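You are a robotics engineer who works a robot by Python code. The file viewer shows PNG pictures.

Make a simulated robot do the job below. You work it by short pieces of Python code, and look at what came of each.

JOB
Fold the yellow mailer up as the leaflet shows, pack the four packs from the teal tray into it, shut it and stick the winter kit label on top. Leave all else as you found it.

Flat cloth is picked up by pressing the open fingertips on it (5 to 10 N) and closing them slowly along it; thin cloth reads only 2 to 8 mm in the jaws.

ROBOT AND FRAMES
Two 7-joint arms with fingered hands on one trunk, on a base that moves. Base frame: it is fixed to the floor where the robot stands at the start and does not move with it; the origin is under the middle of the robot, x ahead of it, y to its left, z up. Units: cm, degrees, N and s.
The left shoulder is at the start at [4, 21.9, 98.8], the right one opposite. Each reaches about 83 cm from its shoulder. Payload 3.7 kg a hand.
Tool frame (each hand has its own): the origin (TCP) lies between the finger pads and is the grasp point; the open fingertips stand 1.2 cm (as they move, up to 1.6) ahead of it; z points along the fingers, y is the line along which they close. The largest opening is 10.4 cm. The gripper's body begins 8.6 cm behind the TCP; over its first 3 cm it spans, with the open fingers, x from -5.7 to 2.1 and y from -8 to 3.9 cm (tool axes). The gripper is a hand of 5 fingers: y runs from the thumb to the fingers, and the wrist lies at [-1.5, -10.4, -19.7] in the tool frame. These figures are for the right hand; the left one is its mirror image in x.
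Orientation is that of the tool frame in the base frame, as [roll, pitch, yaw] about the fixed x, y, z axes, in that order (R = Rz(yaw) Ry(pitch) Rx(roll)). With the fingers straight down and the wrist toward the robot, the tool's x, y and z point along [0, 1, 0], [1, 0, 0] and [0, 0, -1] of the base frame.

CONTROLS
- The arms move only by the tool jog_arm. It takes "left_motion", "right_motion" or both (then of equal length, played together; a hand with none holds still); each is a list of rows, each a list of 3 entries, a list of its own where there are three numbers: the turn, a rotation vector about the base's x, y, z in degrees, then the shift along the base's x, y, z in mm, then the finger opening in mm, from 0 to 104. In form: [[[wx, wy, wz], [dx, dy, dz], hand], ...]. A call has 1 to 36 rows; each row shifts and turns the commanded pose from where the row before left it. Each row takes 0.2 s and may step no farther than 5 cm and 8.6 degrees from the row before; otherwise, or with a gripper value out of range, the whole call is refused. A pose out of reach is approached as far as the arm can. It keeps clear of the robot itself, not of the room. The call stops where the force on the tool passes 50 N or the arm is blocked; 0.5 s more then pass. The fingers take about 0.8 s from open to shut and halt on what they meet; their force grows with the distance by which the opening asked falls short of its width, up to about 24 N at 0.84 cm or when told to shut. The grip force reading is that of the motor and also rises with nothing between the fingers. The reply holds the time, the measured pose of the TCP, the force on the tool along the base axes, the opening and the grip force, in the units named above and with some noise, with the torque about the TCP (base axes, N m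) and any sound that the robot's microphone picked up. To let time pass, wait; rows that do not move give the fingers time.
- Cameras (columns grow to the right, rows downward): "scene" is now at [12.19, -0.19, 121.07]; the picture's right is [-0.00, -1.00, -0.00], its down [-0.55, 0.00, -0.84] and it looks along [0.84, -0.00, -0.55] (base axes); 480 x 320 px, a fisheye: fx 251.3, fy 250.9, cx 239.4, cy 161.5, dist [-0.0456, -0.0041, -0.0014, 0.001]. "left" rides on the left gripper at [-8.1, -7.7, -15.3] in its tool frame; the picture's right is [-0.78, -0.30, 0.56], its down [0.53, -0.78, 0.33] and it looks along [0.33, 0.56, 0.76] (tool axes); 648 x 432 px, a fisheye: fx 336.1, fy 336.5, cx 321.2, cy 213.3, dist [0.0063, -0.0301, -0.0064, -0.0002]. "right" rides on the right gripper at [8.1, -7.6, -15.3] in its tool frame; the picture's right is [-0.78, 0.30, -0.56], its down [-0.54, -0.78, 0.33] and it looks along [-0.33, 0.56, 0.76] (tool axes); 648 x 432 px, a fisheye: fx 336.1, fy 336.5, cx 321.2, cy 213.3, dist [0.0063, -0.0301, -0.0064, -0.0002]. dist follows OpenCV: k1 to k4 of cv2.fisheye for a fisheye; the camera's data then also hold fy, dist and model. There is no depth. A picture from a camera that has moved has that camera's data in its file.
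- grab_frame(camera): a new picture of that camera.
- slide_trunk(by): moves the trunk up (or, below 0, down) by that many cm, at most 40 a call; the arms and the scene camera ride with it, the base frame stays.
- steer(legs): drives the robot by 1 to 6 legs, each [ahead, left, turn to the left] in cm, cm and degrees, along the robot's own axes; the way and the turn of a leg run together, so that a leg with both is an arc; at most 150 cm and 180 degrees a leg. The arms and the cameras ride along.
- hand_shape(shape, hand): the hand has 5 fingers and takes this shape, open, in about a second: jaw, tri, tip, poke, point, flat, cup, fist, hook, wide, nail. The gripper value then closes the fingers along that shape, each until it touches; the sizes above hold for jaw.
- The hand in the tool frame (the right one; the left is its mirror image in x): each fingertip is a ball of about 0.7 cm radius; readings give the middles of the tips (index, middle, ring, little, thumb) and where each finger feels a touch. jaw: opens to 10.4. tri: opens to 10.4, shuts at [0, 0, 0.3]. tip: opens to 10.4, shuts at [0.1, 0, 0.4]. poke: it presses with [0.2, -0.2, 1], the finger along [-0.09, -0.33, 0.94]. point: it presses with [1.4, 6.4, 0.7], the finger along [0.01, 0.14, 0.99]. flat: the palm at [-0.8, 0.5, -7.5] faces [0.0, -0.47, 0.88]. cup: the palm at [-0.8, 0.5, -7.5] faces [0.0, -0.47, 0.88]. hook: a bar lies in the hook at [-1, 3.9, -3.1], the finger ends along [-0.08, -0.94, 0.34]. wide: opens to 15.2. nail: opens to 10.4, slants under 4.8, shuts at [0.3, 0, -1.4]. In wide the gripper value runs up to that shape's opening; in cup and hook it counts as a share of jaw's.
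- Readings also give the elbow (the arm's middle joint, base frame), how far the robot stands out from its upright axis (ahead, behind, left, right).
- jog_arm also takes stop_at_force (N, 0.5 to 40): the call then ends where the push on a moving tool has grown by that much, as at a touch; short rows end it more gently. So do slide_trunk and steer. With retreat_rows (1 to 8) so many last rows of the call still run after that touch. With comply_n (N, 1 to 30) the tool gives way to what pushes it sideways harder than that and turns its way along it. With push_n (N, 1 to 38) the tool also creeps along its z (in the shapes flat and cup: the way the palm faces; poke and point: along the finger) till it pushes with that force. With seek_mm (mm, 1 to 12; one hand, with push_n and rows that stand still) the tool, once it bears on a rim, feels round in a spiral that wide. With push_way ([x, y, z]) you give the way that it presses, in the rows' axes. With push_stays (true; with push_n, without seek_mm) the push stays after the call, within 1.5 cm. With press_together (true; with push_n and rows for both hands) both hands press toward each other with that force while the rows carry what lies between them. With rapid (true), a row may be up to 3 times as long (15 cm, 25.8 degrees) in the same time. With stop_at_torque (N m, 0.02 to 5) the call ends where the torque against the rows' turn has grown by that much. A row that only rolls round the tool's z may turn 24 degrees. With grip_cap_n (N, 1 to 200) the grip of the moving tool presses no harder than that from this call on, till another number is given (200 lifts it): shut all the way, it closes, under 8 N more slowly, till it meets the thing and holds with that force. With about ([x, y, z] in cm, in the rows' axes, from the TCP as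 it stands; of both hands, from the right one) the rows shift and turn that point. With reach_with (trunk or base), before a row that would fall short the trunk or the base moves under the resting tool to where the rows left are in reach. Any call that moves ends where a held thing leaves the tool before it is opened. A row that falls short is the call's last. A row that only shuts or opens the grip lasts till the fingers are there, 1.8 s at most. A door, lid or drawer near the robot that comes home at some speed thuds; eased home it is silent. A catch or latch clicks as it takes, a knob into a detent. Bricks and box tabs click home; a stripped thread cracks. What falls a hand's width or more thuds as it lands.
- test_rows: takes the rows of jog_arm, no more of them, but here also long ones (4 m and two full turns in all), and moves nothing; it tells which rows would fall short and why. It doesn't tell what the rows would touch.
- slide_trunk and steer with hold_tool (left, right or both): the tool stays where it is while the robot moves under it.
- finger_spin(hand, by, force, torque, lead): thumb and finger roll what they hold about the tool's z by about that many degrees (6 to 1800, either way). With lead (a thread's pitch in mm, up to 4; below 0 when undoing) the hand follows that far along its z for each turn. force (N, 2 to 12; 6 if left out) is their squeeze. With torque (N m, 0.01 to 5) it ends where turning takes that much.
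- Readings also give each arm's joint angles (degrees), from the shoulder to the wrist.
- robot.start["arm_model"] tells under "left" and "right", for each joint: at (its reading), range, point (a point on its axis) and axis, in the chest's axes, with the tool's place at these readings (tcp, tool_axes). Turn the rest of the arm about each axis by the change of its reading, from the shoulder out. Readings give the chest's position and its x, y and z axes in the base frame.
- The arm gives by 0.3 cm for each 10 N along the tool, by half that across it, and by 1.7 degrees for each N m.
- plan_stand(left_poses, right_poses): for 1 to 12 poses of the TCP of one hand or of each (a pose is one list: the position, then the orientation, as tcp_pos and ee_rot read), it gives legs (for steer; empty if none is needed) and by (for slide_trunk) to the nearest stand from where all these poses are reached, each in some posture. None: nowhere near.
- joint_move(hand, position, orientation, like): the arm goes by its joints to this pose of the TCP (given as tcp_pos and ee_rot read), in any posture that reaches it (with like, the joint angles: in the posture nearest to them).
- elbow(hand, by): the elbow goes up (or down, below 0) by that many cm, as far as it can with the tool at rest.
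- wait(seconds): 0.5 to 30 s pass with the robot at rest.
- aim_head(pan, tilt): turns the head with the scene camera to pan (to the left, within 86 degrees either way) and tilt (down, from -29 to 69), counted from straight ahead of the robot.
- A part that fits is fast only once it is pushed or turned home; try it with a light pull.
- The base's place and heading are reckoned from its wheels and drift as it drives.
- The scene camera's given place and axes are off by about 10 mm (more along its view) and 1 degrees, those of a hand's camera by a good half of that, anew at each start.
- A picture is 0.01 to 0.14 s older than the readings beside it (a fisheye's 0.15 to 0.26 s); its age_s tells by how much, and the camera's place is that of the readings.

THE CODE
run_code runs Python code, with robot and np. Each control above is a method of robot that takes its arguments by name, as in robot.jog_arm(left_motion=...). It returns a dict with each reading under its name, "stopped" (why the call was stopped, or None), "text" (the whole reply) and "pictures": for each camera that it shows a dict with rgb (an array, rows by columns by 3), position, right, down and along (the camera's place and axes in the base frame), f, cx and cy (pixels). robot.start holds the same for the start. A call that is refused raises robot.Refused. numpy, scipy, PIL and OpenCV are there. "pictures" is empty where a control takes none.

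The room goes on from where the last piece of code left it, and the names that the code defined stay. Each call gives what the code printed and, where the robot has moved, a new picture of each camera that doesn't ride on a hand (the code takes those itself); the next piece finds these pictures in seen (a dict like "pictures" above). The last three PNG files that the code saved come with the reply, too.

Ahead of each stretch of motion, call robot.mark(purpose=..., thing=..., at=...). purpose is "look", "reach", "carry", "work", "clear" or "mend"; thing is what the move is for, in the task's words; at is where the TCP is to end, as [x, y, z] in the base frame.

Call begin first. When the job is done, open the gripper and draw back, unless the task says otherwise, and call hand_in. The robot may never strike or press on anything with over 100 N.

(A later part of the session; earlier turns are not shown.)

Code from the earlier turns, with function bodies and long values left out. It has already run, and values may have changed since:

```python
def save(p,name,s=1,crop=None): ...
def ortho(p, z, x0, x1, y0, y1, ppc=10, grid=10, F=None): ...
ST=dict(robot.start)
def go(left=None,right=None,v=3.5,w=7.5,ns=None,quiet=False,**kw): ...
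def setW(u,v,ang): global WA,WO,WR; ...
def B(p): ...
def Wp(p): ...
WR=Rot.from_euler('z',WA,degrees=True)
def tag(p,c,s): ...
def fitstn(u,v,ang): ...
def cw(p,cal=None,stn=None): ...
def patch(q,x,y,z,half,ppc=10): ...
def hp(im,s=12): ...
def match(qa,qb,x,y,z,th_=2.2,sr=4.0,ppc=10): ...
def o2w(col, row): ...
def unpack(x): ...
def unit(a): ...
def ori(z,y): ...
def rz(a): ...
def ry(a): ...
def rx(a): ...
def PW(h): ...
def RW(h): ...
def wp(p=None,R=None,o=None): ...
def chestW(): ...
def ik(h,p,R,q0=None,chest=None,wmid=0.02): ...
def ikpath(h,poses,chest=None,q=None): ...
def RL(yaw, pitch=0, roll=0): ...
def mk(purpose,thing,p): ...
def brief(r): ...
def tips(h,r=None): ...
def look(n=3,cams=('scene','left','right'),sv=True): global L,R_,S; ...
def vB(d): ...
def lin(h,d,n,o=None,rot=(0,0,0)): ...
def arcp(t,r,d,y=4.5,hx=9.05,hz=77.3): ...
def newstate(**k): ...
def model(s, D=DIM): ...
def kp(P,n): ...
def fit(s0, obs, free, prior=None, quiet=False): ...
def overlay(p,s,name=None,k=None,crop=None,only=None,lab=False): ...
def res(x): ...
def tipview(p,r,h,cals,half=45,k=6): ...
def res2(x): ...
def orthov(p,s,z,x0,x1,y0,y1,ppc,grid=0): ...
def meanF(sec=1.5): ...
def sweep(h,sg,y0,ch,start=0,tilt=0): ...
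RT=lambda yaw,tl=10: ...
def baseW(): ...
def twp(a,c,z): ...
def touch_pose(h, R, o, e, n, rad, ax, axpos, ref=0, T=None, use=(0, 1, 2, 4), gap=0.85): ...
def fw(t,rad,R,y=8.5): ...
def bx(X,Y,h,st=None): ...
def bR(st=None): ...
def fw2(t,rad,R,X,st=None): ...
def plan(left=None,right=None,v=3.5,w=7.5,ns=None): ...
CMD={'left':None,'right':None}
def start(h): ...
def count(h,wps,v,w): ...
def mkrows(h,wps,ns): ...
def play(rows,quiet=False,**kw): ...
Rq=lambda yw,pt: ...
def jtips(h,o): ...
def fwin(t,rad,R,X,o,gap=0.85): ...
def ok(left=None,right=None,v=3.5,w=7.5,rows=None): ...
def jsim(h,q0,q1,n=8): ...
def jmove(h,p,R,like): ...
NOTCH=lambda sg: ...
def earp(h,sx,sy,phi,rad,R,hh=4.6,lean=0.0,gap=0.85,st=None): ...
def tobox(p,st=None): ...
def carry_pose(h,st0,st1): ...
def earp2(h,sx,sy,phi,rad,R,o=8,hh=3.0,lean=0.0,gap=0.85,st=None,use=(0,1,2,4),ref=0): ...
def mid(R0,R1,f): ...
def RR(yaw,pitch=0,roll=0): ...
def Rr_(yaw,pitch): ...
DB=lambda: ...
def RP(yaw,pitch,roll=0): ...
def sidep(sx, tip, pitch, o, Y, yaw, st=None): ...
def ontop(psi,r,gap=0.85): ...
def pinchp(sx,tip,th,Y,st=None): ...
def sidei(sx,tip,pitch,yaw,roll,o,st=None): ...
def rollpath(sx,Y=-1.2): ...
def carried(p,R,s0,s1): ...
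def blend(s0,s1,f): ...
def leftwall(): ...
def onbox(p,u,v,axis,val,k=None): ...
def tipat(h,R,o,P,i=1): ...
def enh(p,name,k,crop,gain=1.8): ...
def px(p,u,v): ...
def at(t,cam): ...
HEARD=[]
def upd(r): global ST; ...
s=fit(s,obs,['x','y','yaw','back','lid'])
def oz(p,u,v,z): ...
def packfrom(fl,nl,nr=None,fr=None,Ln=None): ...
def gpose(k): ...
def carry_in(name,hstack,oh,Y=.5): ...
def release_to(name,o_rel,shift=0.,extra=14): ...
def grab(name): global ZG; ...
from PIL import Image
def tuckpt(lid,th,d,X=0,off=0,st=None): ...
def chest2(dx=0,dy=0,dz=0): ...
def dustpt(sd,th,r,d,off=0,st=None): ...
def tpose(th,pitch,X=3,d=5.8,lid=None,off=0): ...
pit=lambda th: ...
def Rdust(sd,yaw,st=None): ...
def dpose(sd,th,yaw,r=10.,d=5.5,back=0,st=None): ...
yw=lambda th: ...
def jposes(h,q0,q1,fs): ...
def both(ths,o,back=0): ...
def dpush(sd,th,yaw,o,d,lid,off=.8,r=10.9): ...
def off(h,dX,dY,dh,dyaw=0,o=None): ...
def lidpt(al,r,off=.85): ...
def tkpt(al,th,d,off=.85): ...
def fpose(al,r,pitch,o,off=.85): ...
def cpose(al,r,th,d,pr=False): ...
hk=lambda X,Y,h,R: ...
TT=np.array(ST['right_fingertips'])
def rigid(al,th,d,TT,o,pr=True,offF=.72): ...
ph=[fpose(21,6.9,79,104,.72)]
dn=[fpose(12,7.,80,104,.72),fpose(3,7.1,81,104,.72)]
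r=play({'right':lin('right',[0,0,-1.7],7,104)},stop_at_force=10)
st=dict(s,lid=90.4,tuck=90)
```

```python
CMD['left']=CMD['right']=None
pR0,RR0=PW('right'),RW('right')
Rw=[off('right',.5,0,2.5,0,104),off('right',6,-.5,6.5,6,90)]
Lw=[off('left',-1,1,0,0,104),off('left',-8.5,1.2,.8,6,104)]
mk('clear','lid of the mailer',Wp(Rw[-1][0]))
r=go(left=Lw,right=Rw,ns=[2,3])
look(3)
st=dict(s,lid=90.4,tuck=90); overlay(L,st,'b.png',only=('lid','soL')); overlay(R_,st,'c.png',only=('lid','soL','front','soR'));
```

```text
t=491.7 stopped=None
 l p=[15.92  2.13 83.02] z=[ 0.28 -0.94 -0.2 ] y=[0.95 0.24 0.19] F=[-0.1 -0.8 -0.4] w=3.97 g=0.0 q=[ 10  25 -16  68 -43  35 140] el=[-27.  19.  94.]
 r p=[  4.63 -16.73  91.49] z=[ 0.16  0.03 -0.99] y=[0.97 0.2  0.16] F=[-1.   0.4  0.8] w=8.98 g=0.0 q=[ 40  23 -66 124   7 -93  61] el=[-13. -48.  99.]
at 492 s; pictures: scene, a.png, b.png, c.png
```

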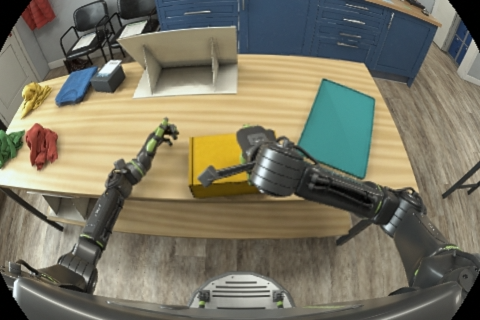

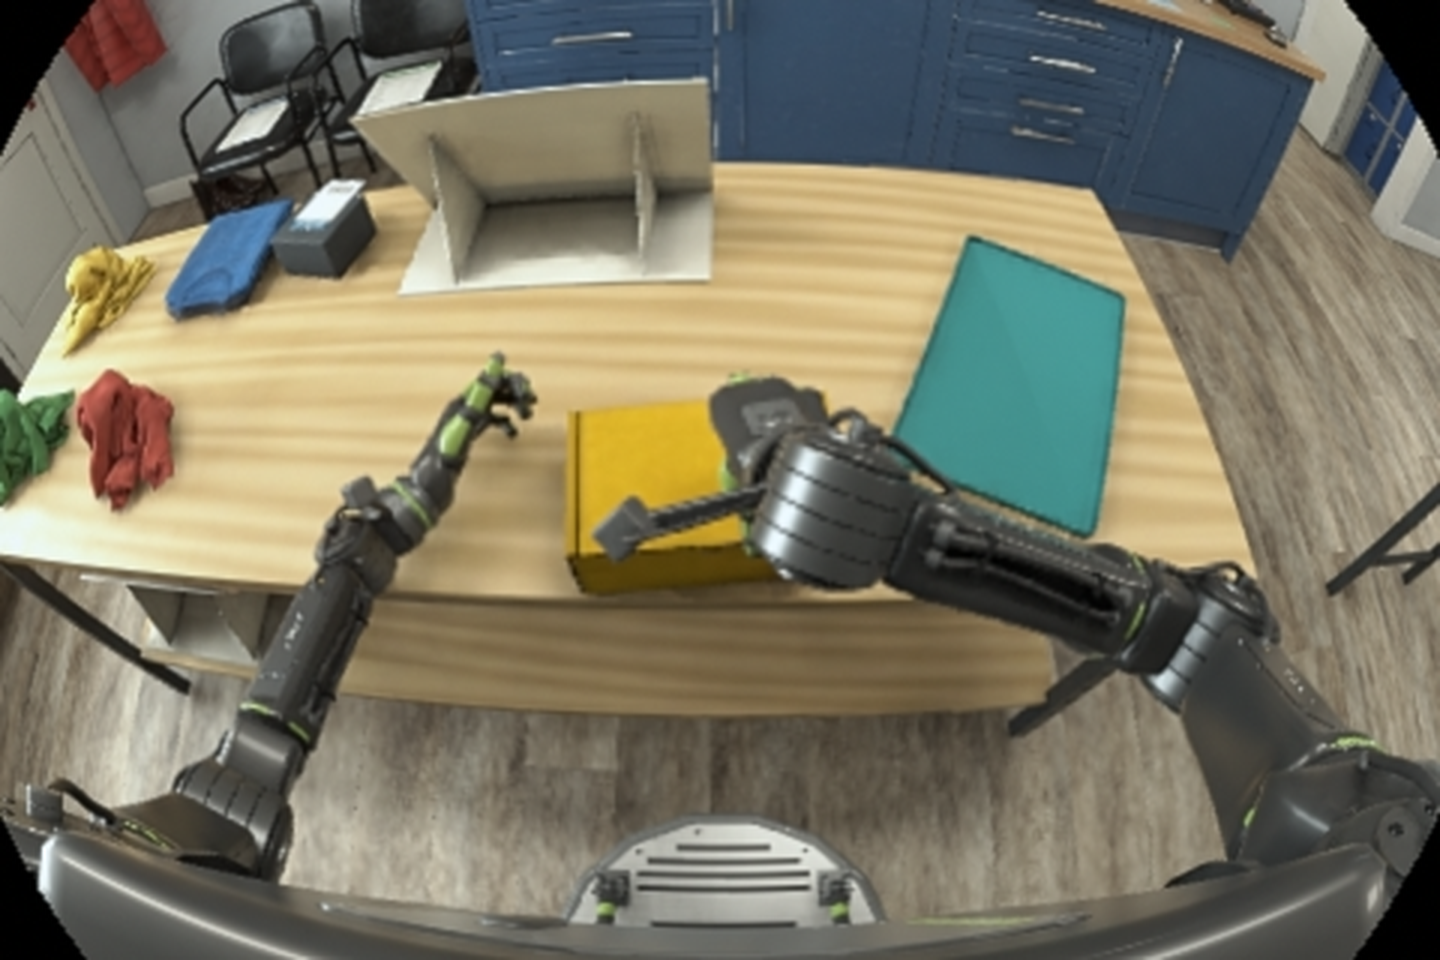

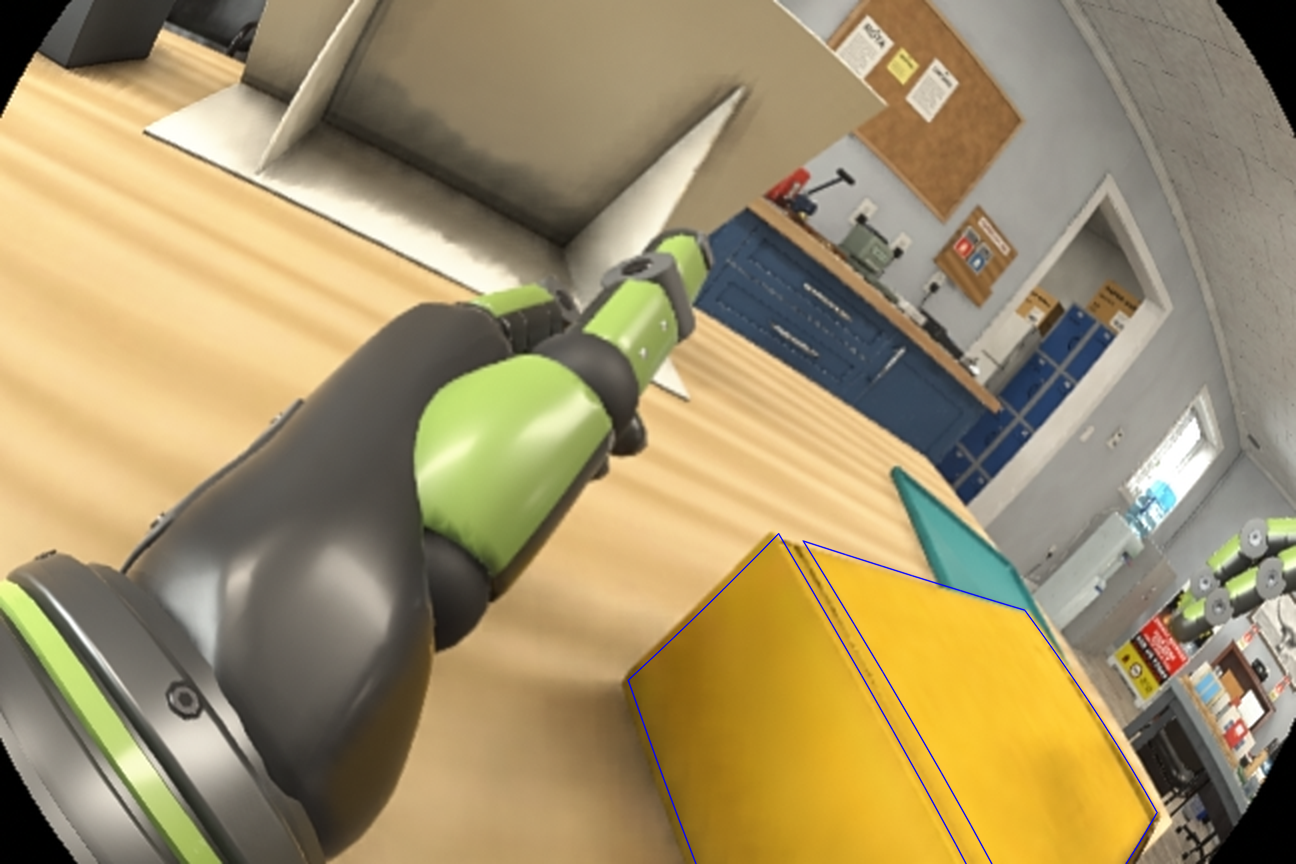

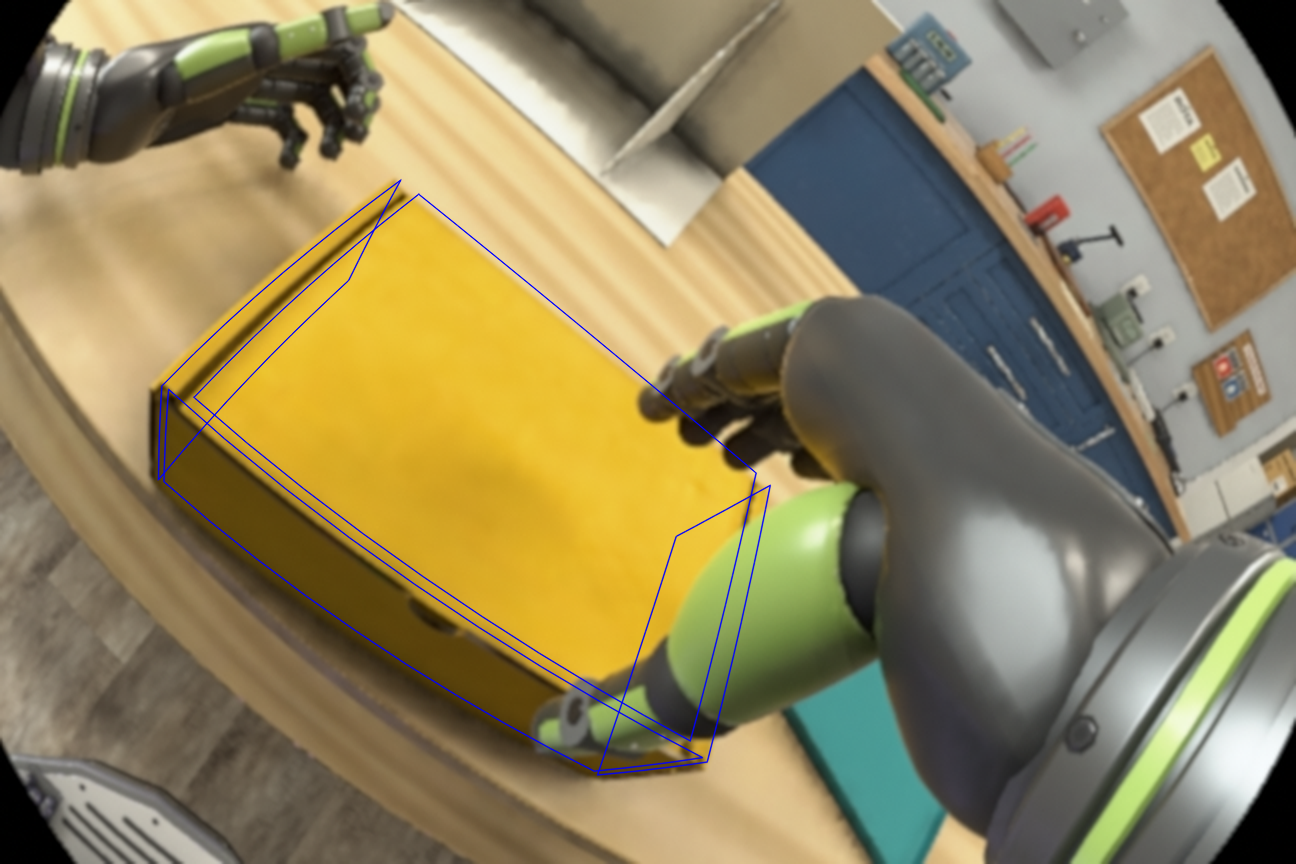

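```python
im=ortho(cw(S),77.0,-5,80,-80,70,10,10)
Image.fromarray(im).save('a.png')
print(ST['text'])
```

```text
time: 491.7
left_tcp_pos: [103.19, 1.06, 83.02]
left_ee_rot: [136.9, 74.0, -85.7]
left_ft_force: [-0.3, 0.7, -0.4]
left_moment: [0.0, 0.0, 0.01]
left_gripper_width: 3.97
left_finger_force: 0.0
left_shape: hook
left_fingertips: [[-0.79, 3.27, -1.68], [1.03, 3.67, -0.97], [2.75, 3.06, -1.59], [4.72, 2.13, -3.08], [-5.01, 4.78, -4.18]]
left_joint angles: [10.5, 25.1, -16.3, 68.3, -43.2, 35.3, 139.8]
left_elbow: [148.5, 9.18, 93.99]
right_tcp_pos: [102.81, 23.04, 91.49]
right_ee_rot: [170.8, 0.4, -46.2]
right_ft_force: [1.1, 0.2, 0.8]
right_moment: [-0.03, 0.0, 0.02]
right_gripper_width: 8.98
right_finger_force: 0.0
right_shape: jaw
right_fingertips: [[0.59, 4.93, 0.5], [-1.2, 5.26, 0.47], [-2.73, 5.37, 0.0], [-4.29, 5.2, -1.73], [-0.03, -4.47, 0.42]]
right_joint angles: [40.1, 23.2, -66.0, 123.8, 7.0, -92.8, 61.0]
right_elbow: [101.57, 59.15, 99.4]
left joints allow a turn about the tool's z of: [40.0, -70.0]
right joints allow a turn about the tool's z of: [30.0, -250.0]
trunk travel left (down, up): [-45.4, 1.7]
robot x, y, heading: [139.75, 44.67, -147.3]
stands out: [60.6, 30.3, 41.8, 39.5]
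chest position: [139.16, 44.37, 121.66]
chest axes: [[-0.8414, -0.5405, -0.0019], [0.5405, -0.8414, -0.0008], [-0.0011, -0.0017, 1.0]]
head pan, tilt: [-0.1, 58.0]
at 492 s; pictures: a.png
```

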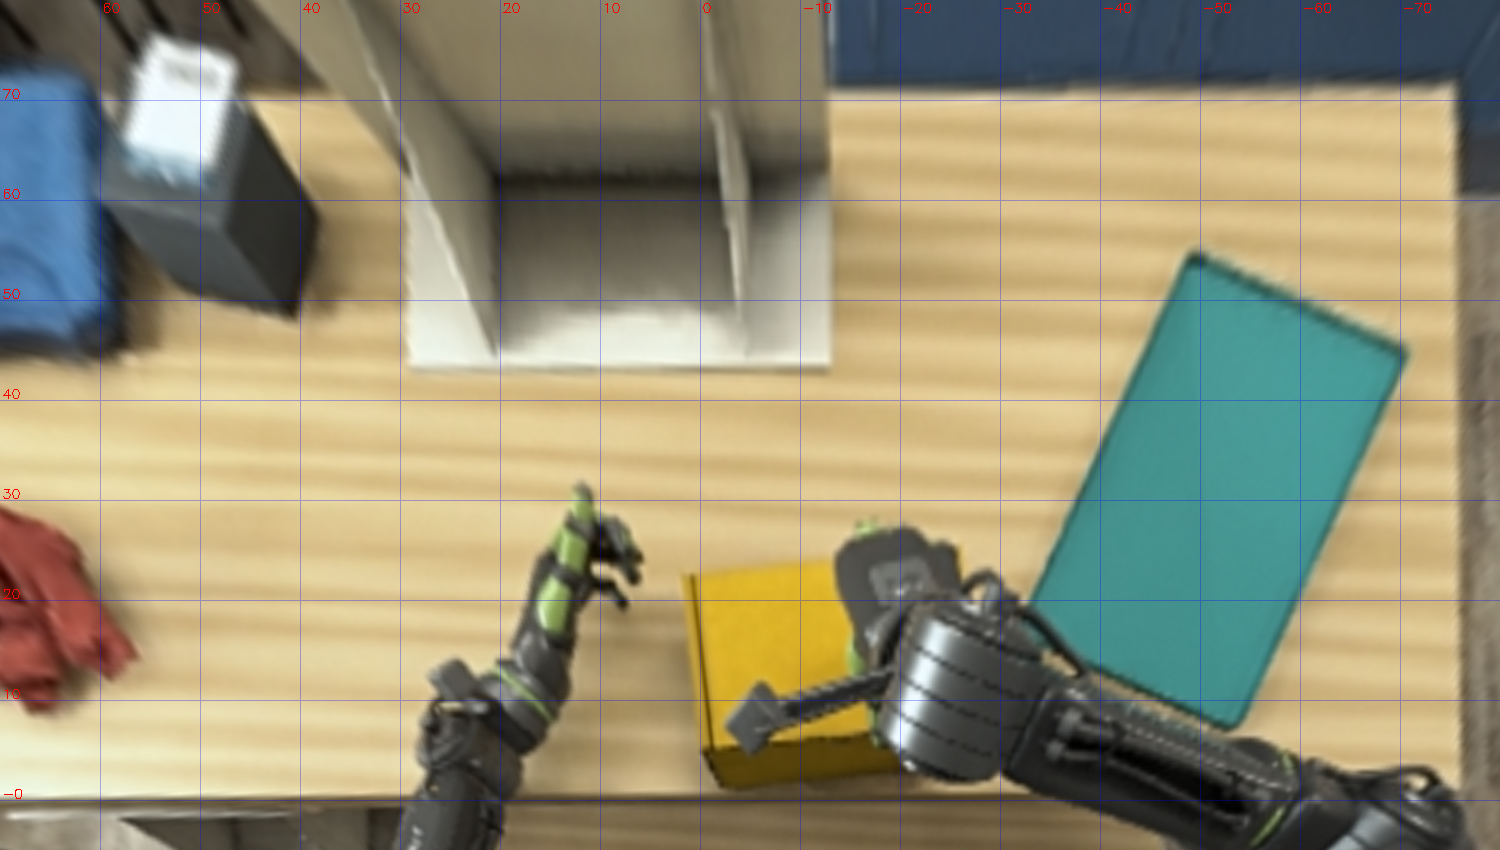

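```python
obs=[(R_,('soL',1),152,390),(R_,('soL',0),154,479),(R_,('soL',2),396,183),(R_,('soR',0),599,779),(R_,('soR',1),705,767),
(L,('soL',2),773,535),(L,('soL',3),624,685),(L,('soR',1),1170,821),(S,('soL',1),565,557),(S,('soL',0),583,592),(S,('soL',2),568,412)]
s.update(lid=90.4,tuck=90,dL=88,dR=88)
s.update(fit(s,obs,['x','y','yaw']))
mk('reach','side walls of the shut mailer',bx(12.5,0,6))
r=upd(robot.hand_shape(shape='flat',hand='left')); print(r['left_fingertips'],r['left_gripper_width'])
r=upd(robot.hand_shape(shape='flat',hand='right')); print(r['right_fingertips'],r['right_gripper_width'])
CMD['left']=CMD['right']=None
PN=np.array([0,-.47,.88]); PN/=np.linalg.norm(PN); PF=np.array([0,PN[2],-PN[1]]); PC=np.array([-.8,.5,-7.5])
for h in ('left','right'):
    T_=np.array(r[h+'_fingertips'])-PC*[1 if h=='right' else -1,1,1]; print(np.stack([T_[:,0],T_@PF,T_@PN],1).round(2))
look(3)
```

```text
{'x': 9.9, 'y': -13.7, 'yaw': -84.2}
res [1.  0.6 1.  2.2 1.  1.1 0.5 2.5 1.5 1.4 1.8]
[[-1.14, 9.22, -2.03], [1.04, 10.45, -1.7], [3.2, 9.29, -1.94], [5.33, 7.16, -3.18], [-4.17, 5.51, -4.61]] 9.6
[[1.14, 9.42, -2.16], [-1.12, 10.13, -1.42], [-3.21, 9.1, -1.82], [-5.4, 7.15, -3.2], [4.73, 5.3, -4.54]] 0.02
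[[-2.020e+00  1.038e+01  8.000e-02]
 [ 3.100e-01  1.157e+01  2.200e-01]
 [ 2.450e+00  1.059e+01  7.000e-02]
 [ 4.640e+00  8.080e+00  1.000e-02]
 [-4.780e+00  5.930e+00  3.000e-02]]
[[ 1.94 10.38  0.51]
 [-0.32 11.36  0.83]
 [-2.41 10.26  0.96]
 [-4.6   7.89  0.66]
 [ 5.53  5.63  0.35]]
at 493 s; pictures: scene, a.png, b.png, c.png
```

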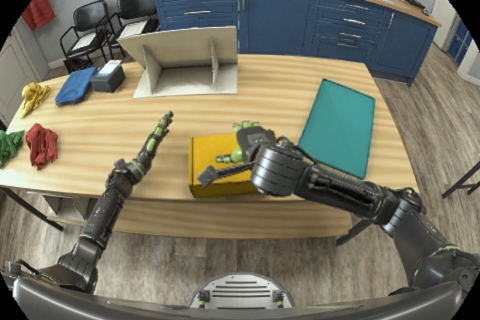

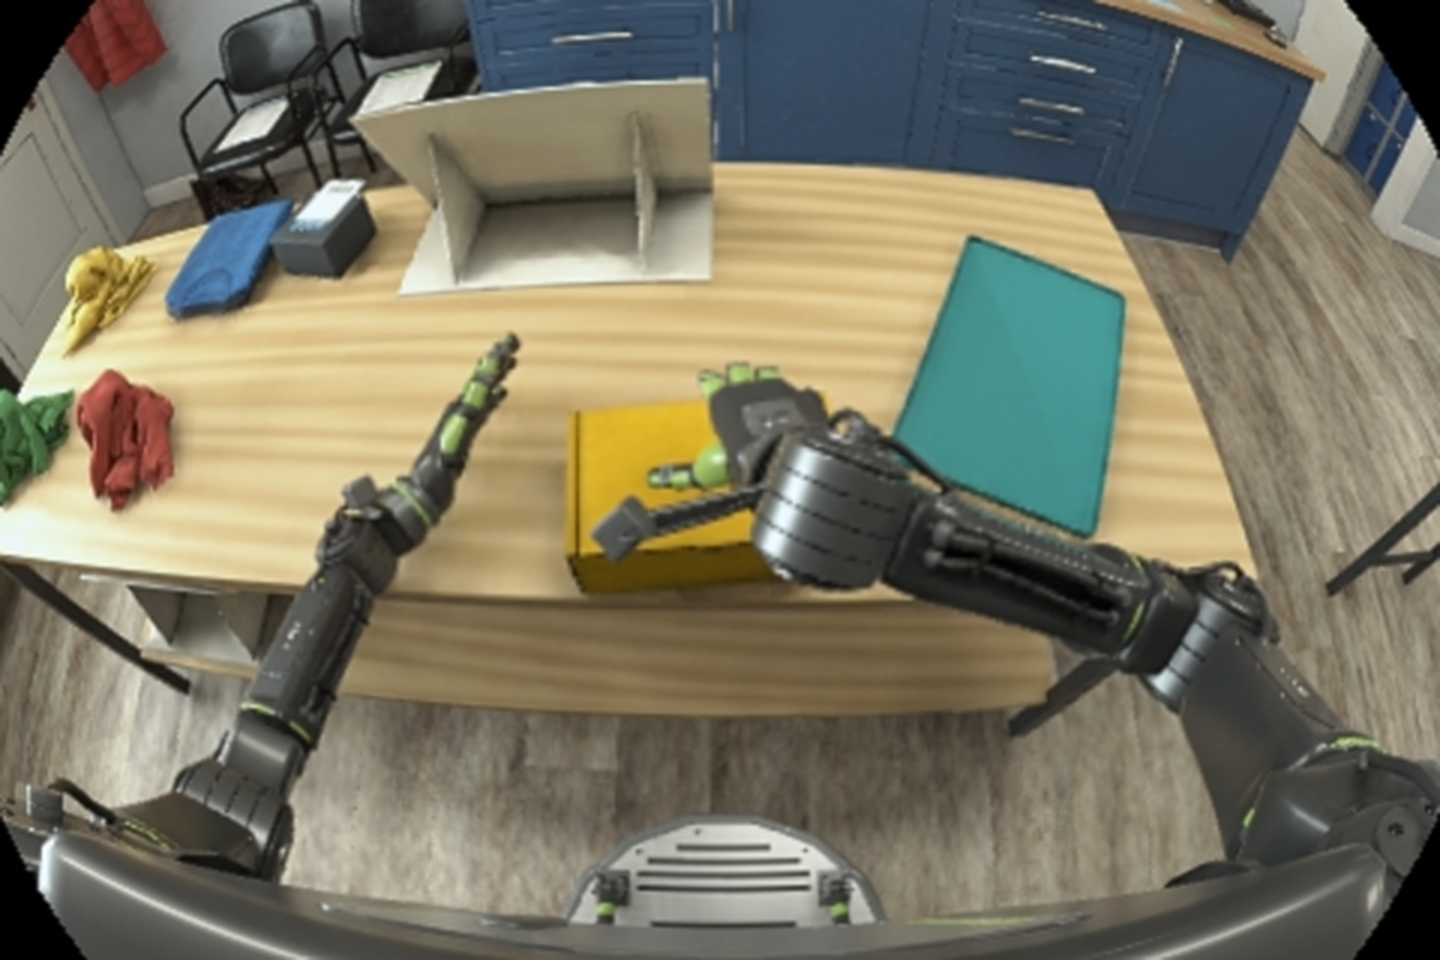

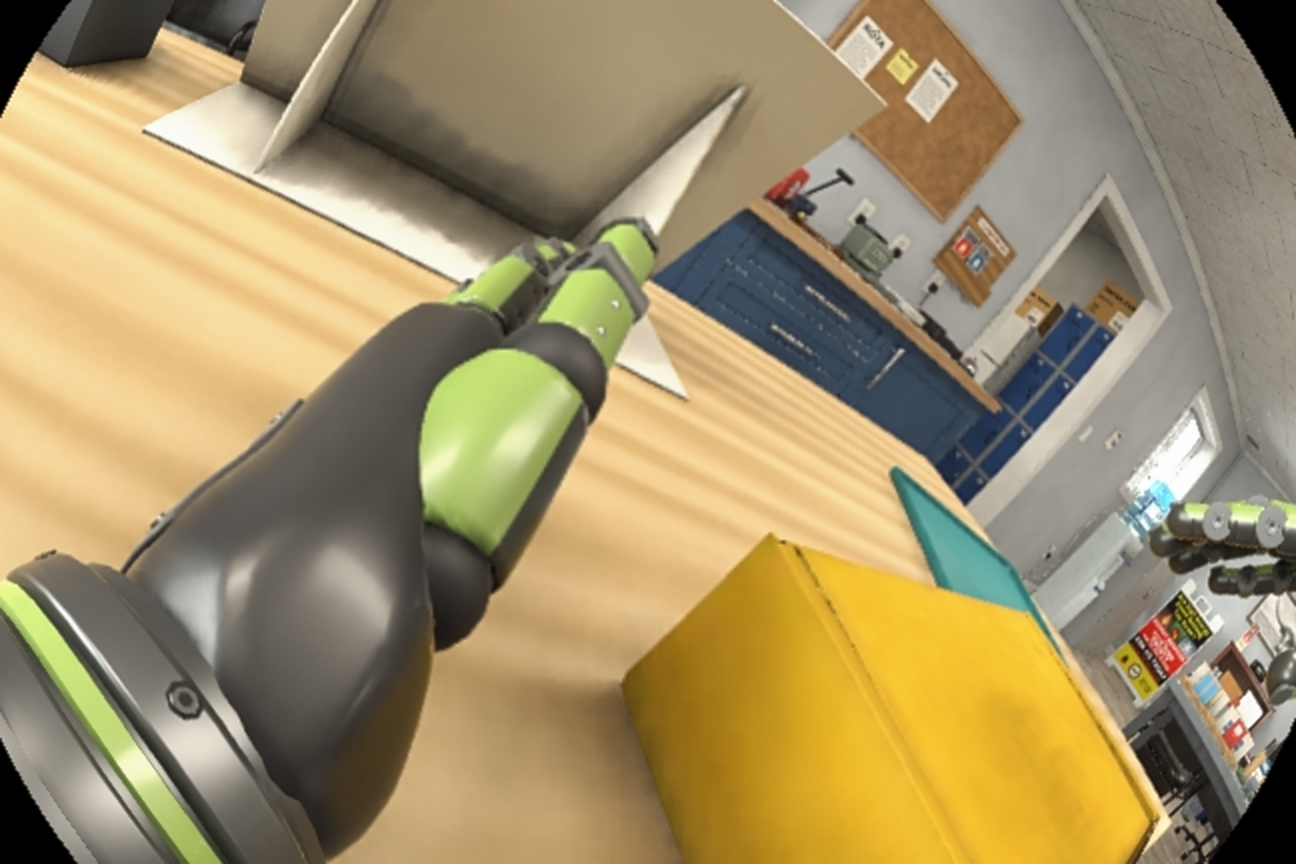

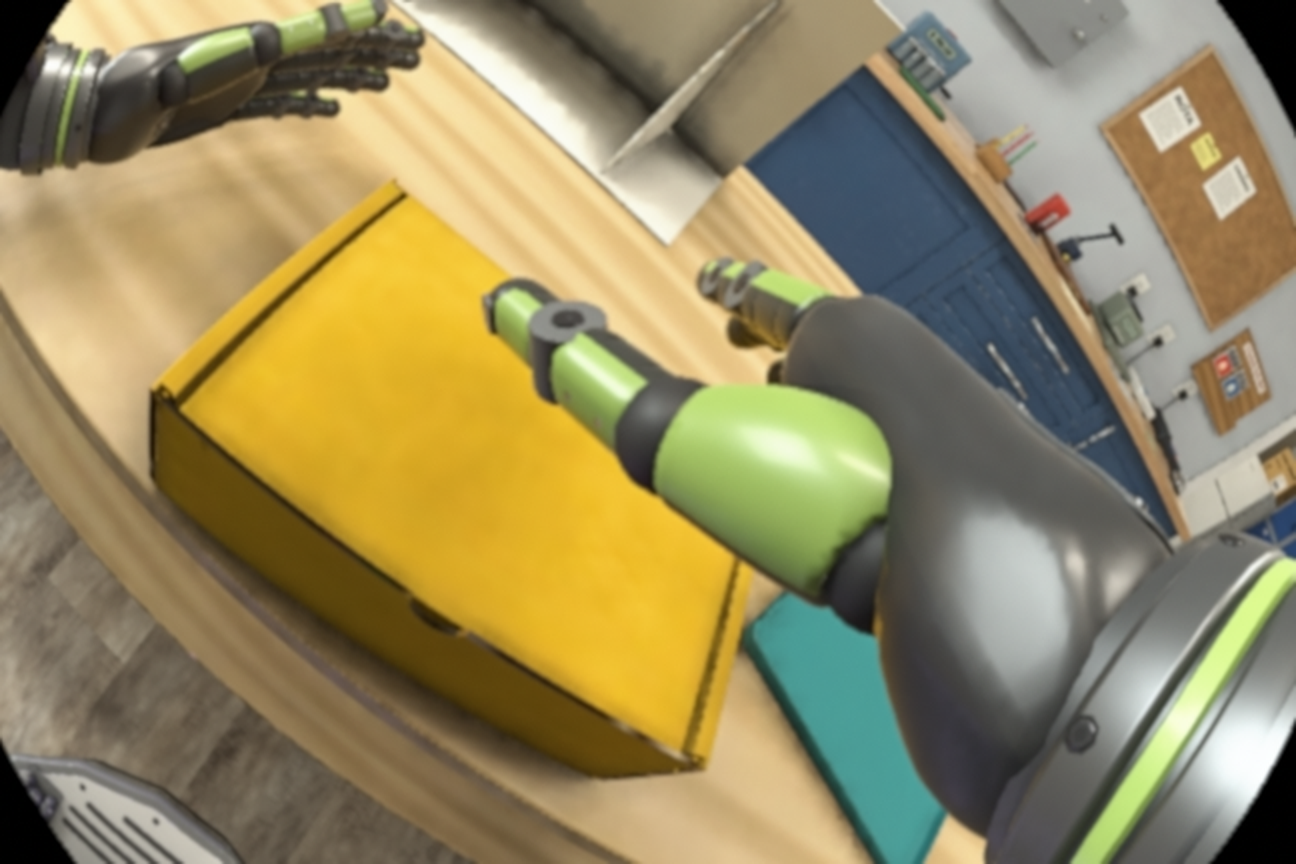

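```python
AF=np.degrees(np.arctan2(PN[2],-PN[1]))
def Rflat(h,toe=2.,st=None): return bR(st)*(RL(-AF-toe,0) if h=='left' else RR(AF+toe,0))
def palm(h,P,R,o=104): return wp(np.array(P)-R.apply(PC*[1 if h=='right' else -1,1,1]),R,o)
Rl,Rr=Rflat('left'),Rflat('right')
pcR=PW('right')+RW('right').apply(PC); pcL=PW('left')+RW('left').apply(PC*[-1,1,1]); print(tobox(pcR),tobox(pcL),AF)
XP=12.25+.8+.4+.6
Rw=[palm('right',bx(11.5,-8,17.5),mid(RW('right'),Rr,.5)),palm('right',bx(15.6,-9.6,11),mid(RW('right'),Rr,.92)),palm('right',bx(XP,-9.8,5.9),Rr)]
Lw=[palm('left',pcL*.6+bx(-XP-1.5,-9.8,6.4)*.4,mid(RW('left'),Rl,.4)),palm('left',pcL*.2+bx(-XP-1.5,-9.8,6.2)*.8,mid(RW('left'),Rl,.85)),palm('left',bx(-XP,-9.8,5.9),Rl)]
lift=lambda w_,dz: (w_[0]+np.array([0,0,dz]),w_[1],w_[2])
print(ok(left=Lw+[lift(Lw[-1],11)],right=Rw+[lift(Rw[-1],11)]))
# clearance of the right fingertips from the box along the way
FT=np.array([[1.14,9.22,-2.03],[-1.04,10.45,-1.7],[-3.2,9.29,-1.94],[-5.33,7.16,-3.18],[4.17,5.51,-4.61]])
prev=(PW('right'),RW('right'))
for w_ in Rw:
    cur=(Wp(w_[0]),WR.inv()*w_[1])
    for f in (.5,1):
        p_=prev[0]*(1-f)+cur[0]*f; R__=mid(prev[1],cur[1],f); print(np.array([tobox(p_+R__.apply(t))[[0,2]] for t in FT]).round(1).tolist())
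    prev=cur
```

```text
[ 3.31604802 -6.1260788  21.8200852 ] [-22.54252574   6.85353808   6.6999005 ] 61.89373017919814
True
[[4.3, 17.8], [6.2, 16.9], [8.3, 16.1], [10.6, 15.9], [2.3, 20.5]]
[[8.2, 16.8], [9.8, 15.3], [11.3, 13.7], [13.2, 12.7], [7.0, 20.0]]
[[11.3, 15.0], [12.4, 13.1], [13.2, 11.1], [14.5, 9.4], [10.9, 18.3]]
[[14.0, 12.6], [14.5, 10.5], [14.5, 8.3], [15.0, 6.3], [14.4, 15.8]]
[[13.5, 10.3], [13.9, 8.1], [13.7, 5.9], [14.1, 3.8], [14.1, 13.3]]
[[13.0, 7.8], [13.2, 5.7], [12.9, 3.5], [13.1, 1.4], [13.7, 10.9]]
at 493 s; pictures: scene
```

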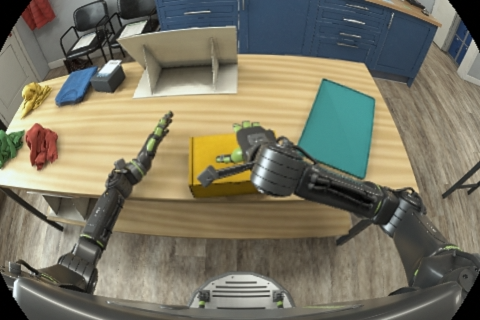

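```python
XP=14.7
Rw=[palm('right',bx(12,-8,17.5),mid(RW('right'),Rr,.5)),palm('right',bx(16.3,-9.6,11),mid(RW('right'),Rr,.92)),palm('right',bx(XP,-9.8,5.9),Rr)]
Lw=[palm('left',pcL*.6+bx(-XP-1.5,-9.8,6.4)*.4,mid(RW('left'),Rl,.4)),palm('left',pcL*.2+bx(-XP-1.5,-9.8,6.2)*.8,mid(RW('left'),Rl,.85)),palm('left',bx(-XP,-9.8,5.9),Rl)]
assert ok(left=Lw,right=Rw)
mk('reach','side walls of the shut mailer',Wp(Rw[-1][0]))
r=go(left=Lw,right=Rw,v=3)
for h in ('left','right'): print(np.array([tobox(t) for t in tips(h)]).round(2))
look(3)
```

```text
t=497.7 stopped=None
 l p=[ 2.28 -6.67 83.73] z=[ 0.53 -0.85 -0.  ] y=[0.85 0.53 0.  ] F=[-0.3 -0.3 -0.3] w=0.0 g=0.1 q=[-23   4  -8  99 -42  20 131] el=[-44.   8.  92.]
 r p=[  3.83 -22.22  83.89] z=[0.35 0.94 0.01] y=[ 0.94 -0.35  0.  ] F=[-0.1  0.4 -0.2] w=0.02 g=0.0 q=[-11  24 -27  94   1  18 104] el=[-37. -50.  92.]
[[-14.29   0.64   7.85]
 [-14.13   1.82   5.52]
 [-14.24   0.75   3.35]
 [-14.46  -1.65   1.18]
 [-14.45  -3.81  10.6 ]]
[[13.93  0.69  7.93]
 [14.38  1.77  5.75]
 [14.33  0.79  3.57]
 [14.44 -1.5   1.3 ]
 [14.66 -3.9  10.71]]
at 498 s; pictures: scene, a.png, b.png, c.png
```

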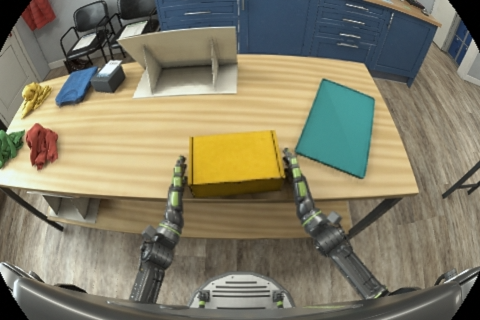

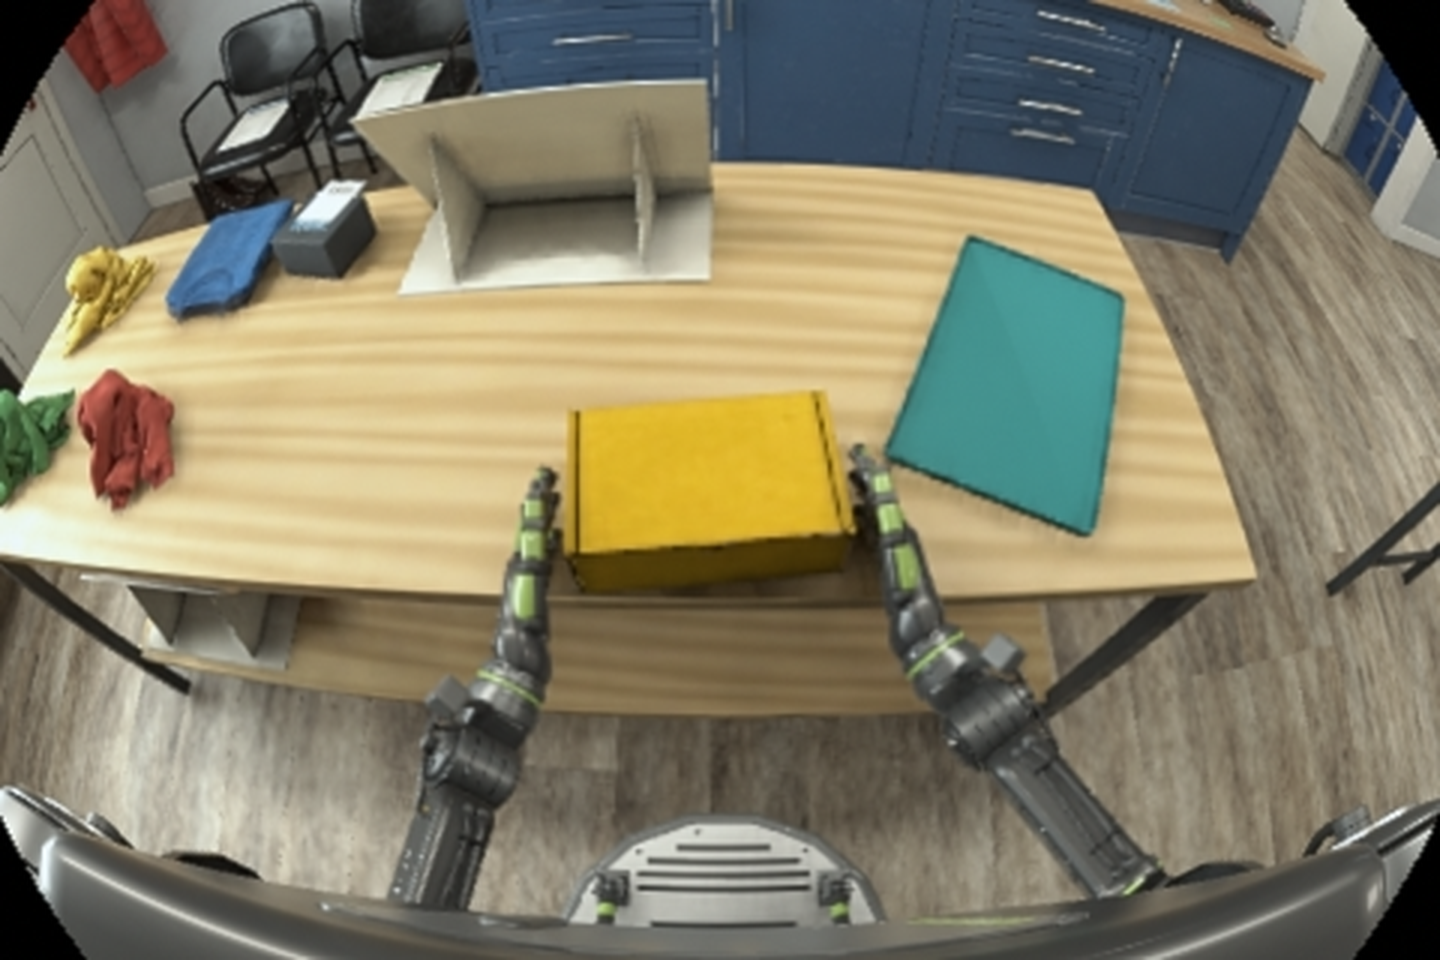

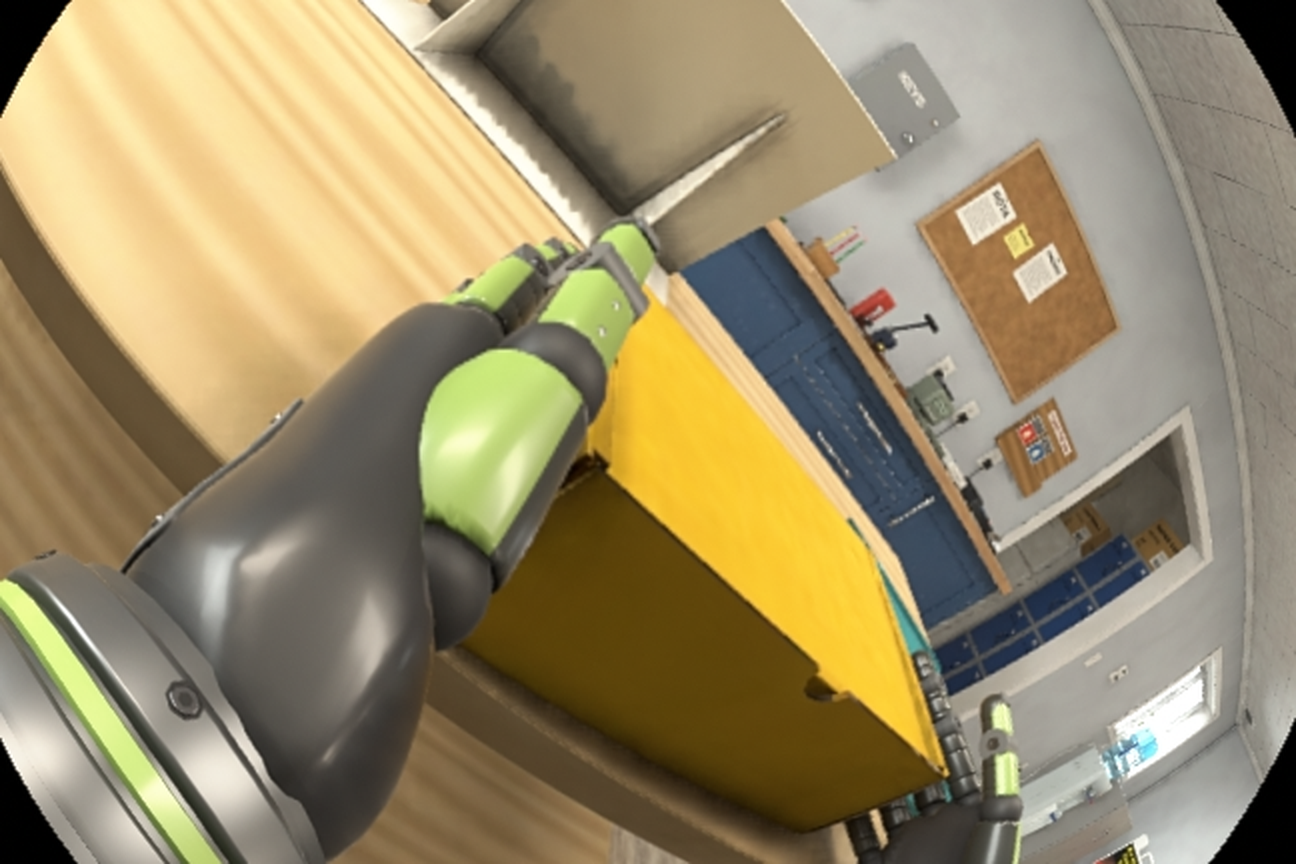

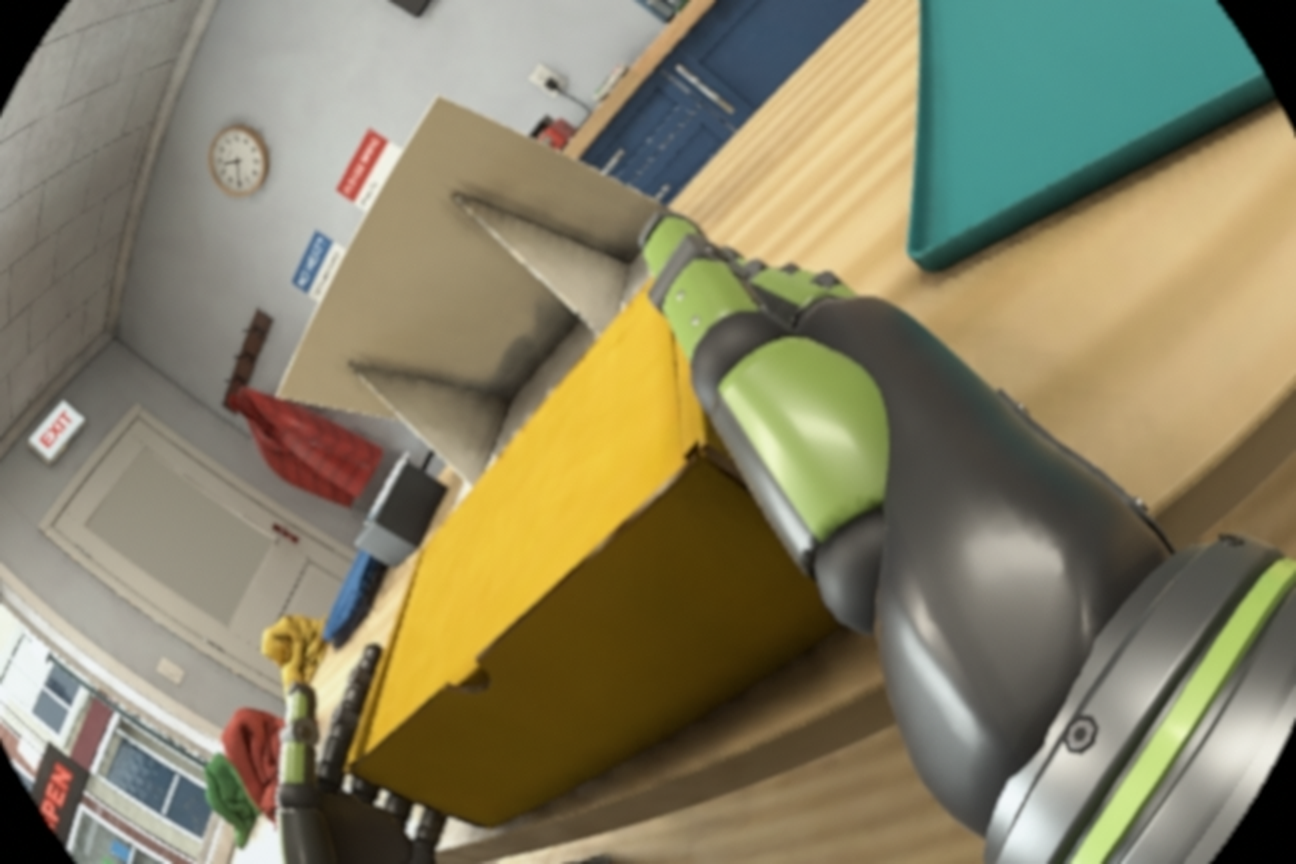

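```python
Lw=[off('left',.95,3,-.1,0,104)]; Rw=[off('right',-.9,3,-.1,0,104)]
r=go(left=Lw,right=Rw,ns=[3],quiet=True)
def about_box(P): return [float(a) for a in B(P)-np.array(ST['right_tcp_pos'])]
Z=[[[0,0,0],[0,0,0],104.]]*6
r=upd(robot.jog_arm(left_motion=Z,right_motion=Z,push_n=8,press_together=True,about=about_box(bx(0,0,4))))
CMD['left']=CMD['right']=None; brief(r); print(r['text'].split('\n')[-3:])
for h in ('left','right'): print(np.array([tobox(t) for t in tips(h)]).round(2))
look(3)
```

```text
t=500.5 stopped=None
 l p=[ 5.46 -8.18 83.71] z=[ 0.55 -0.83 -0.01] y=[0.83 0.55 0.01] F=[-0.8  7.4  0. ] w=0.0 g=0.1 q=[-18   2  -9  95 -42  17 129] el=[-42.   7.  91.]
 r p=[  6.68 -19.99  83.7 ] z=[0.36 0.93 0.  ] y=[ 0.93 -0.36  0.01] F=[-0.  -5.5  1.5] w=9.6 g=0.0 q=[ -6  20 -28  90   1  15 103] el=[-35. -47.  91.]
 ! left_mean force: [2.64, -2.92, 0.33]
 ! left_touch: [[-1.13, 8.02, -2.77], [1.08, 10.49, -1.58], [3.16, 9.55, -2.01], -, -]
 ! right_mean force: [-1.68, 2.68, 0.06]
 ! right_touch: [[1.1, 9.37, -2.15], [-1.04, 10.41, -1.61], [-3.27, 9.65, -2.09], [-5.52, 7.39, -3.39], -]
['chest position: [139.32, 44.59, 121.62]', 'chest axes: [[-0.8413, -0.5405, 0.0], [0.5405, -0.8413, 0.0001], [0.0, 0.0001, 1.0]]', 'head pan, tilt: [-0.1, 58.0]']
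[[-12.5    3.51   7.78]
 [-12.74   4.66   5.52]
 [-12.62   3.83   3.34]
 [-12.74   1.2    1.13]
 [-12.67  -0.93  10.6 ]]
[[12.86  3.6   7.71]
 [12.66  4.84  5.64]
 [12.83  3.83  3.35]
 [12.77  1.32  1.12]
 [12.74 -0.94 10.56]]
at 500 s; pictures: scene, a.png, b.png, c.png
```

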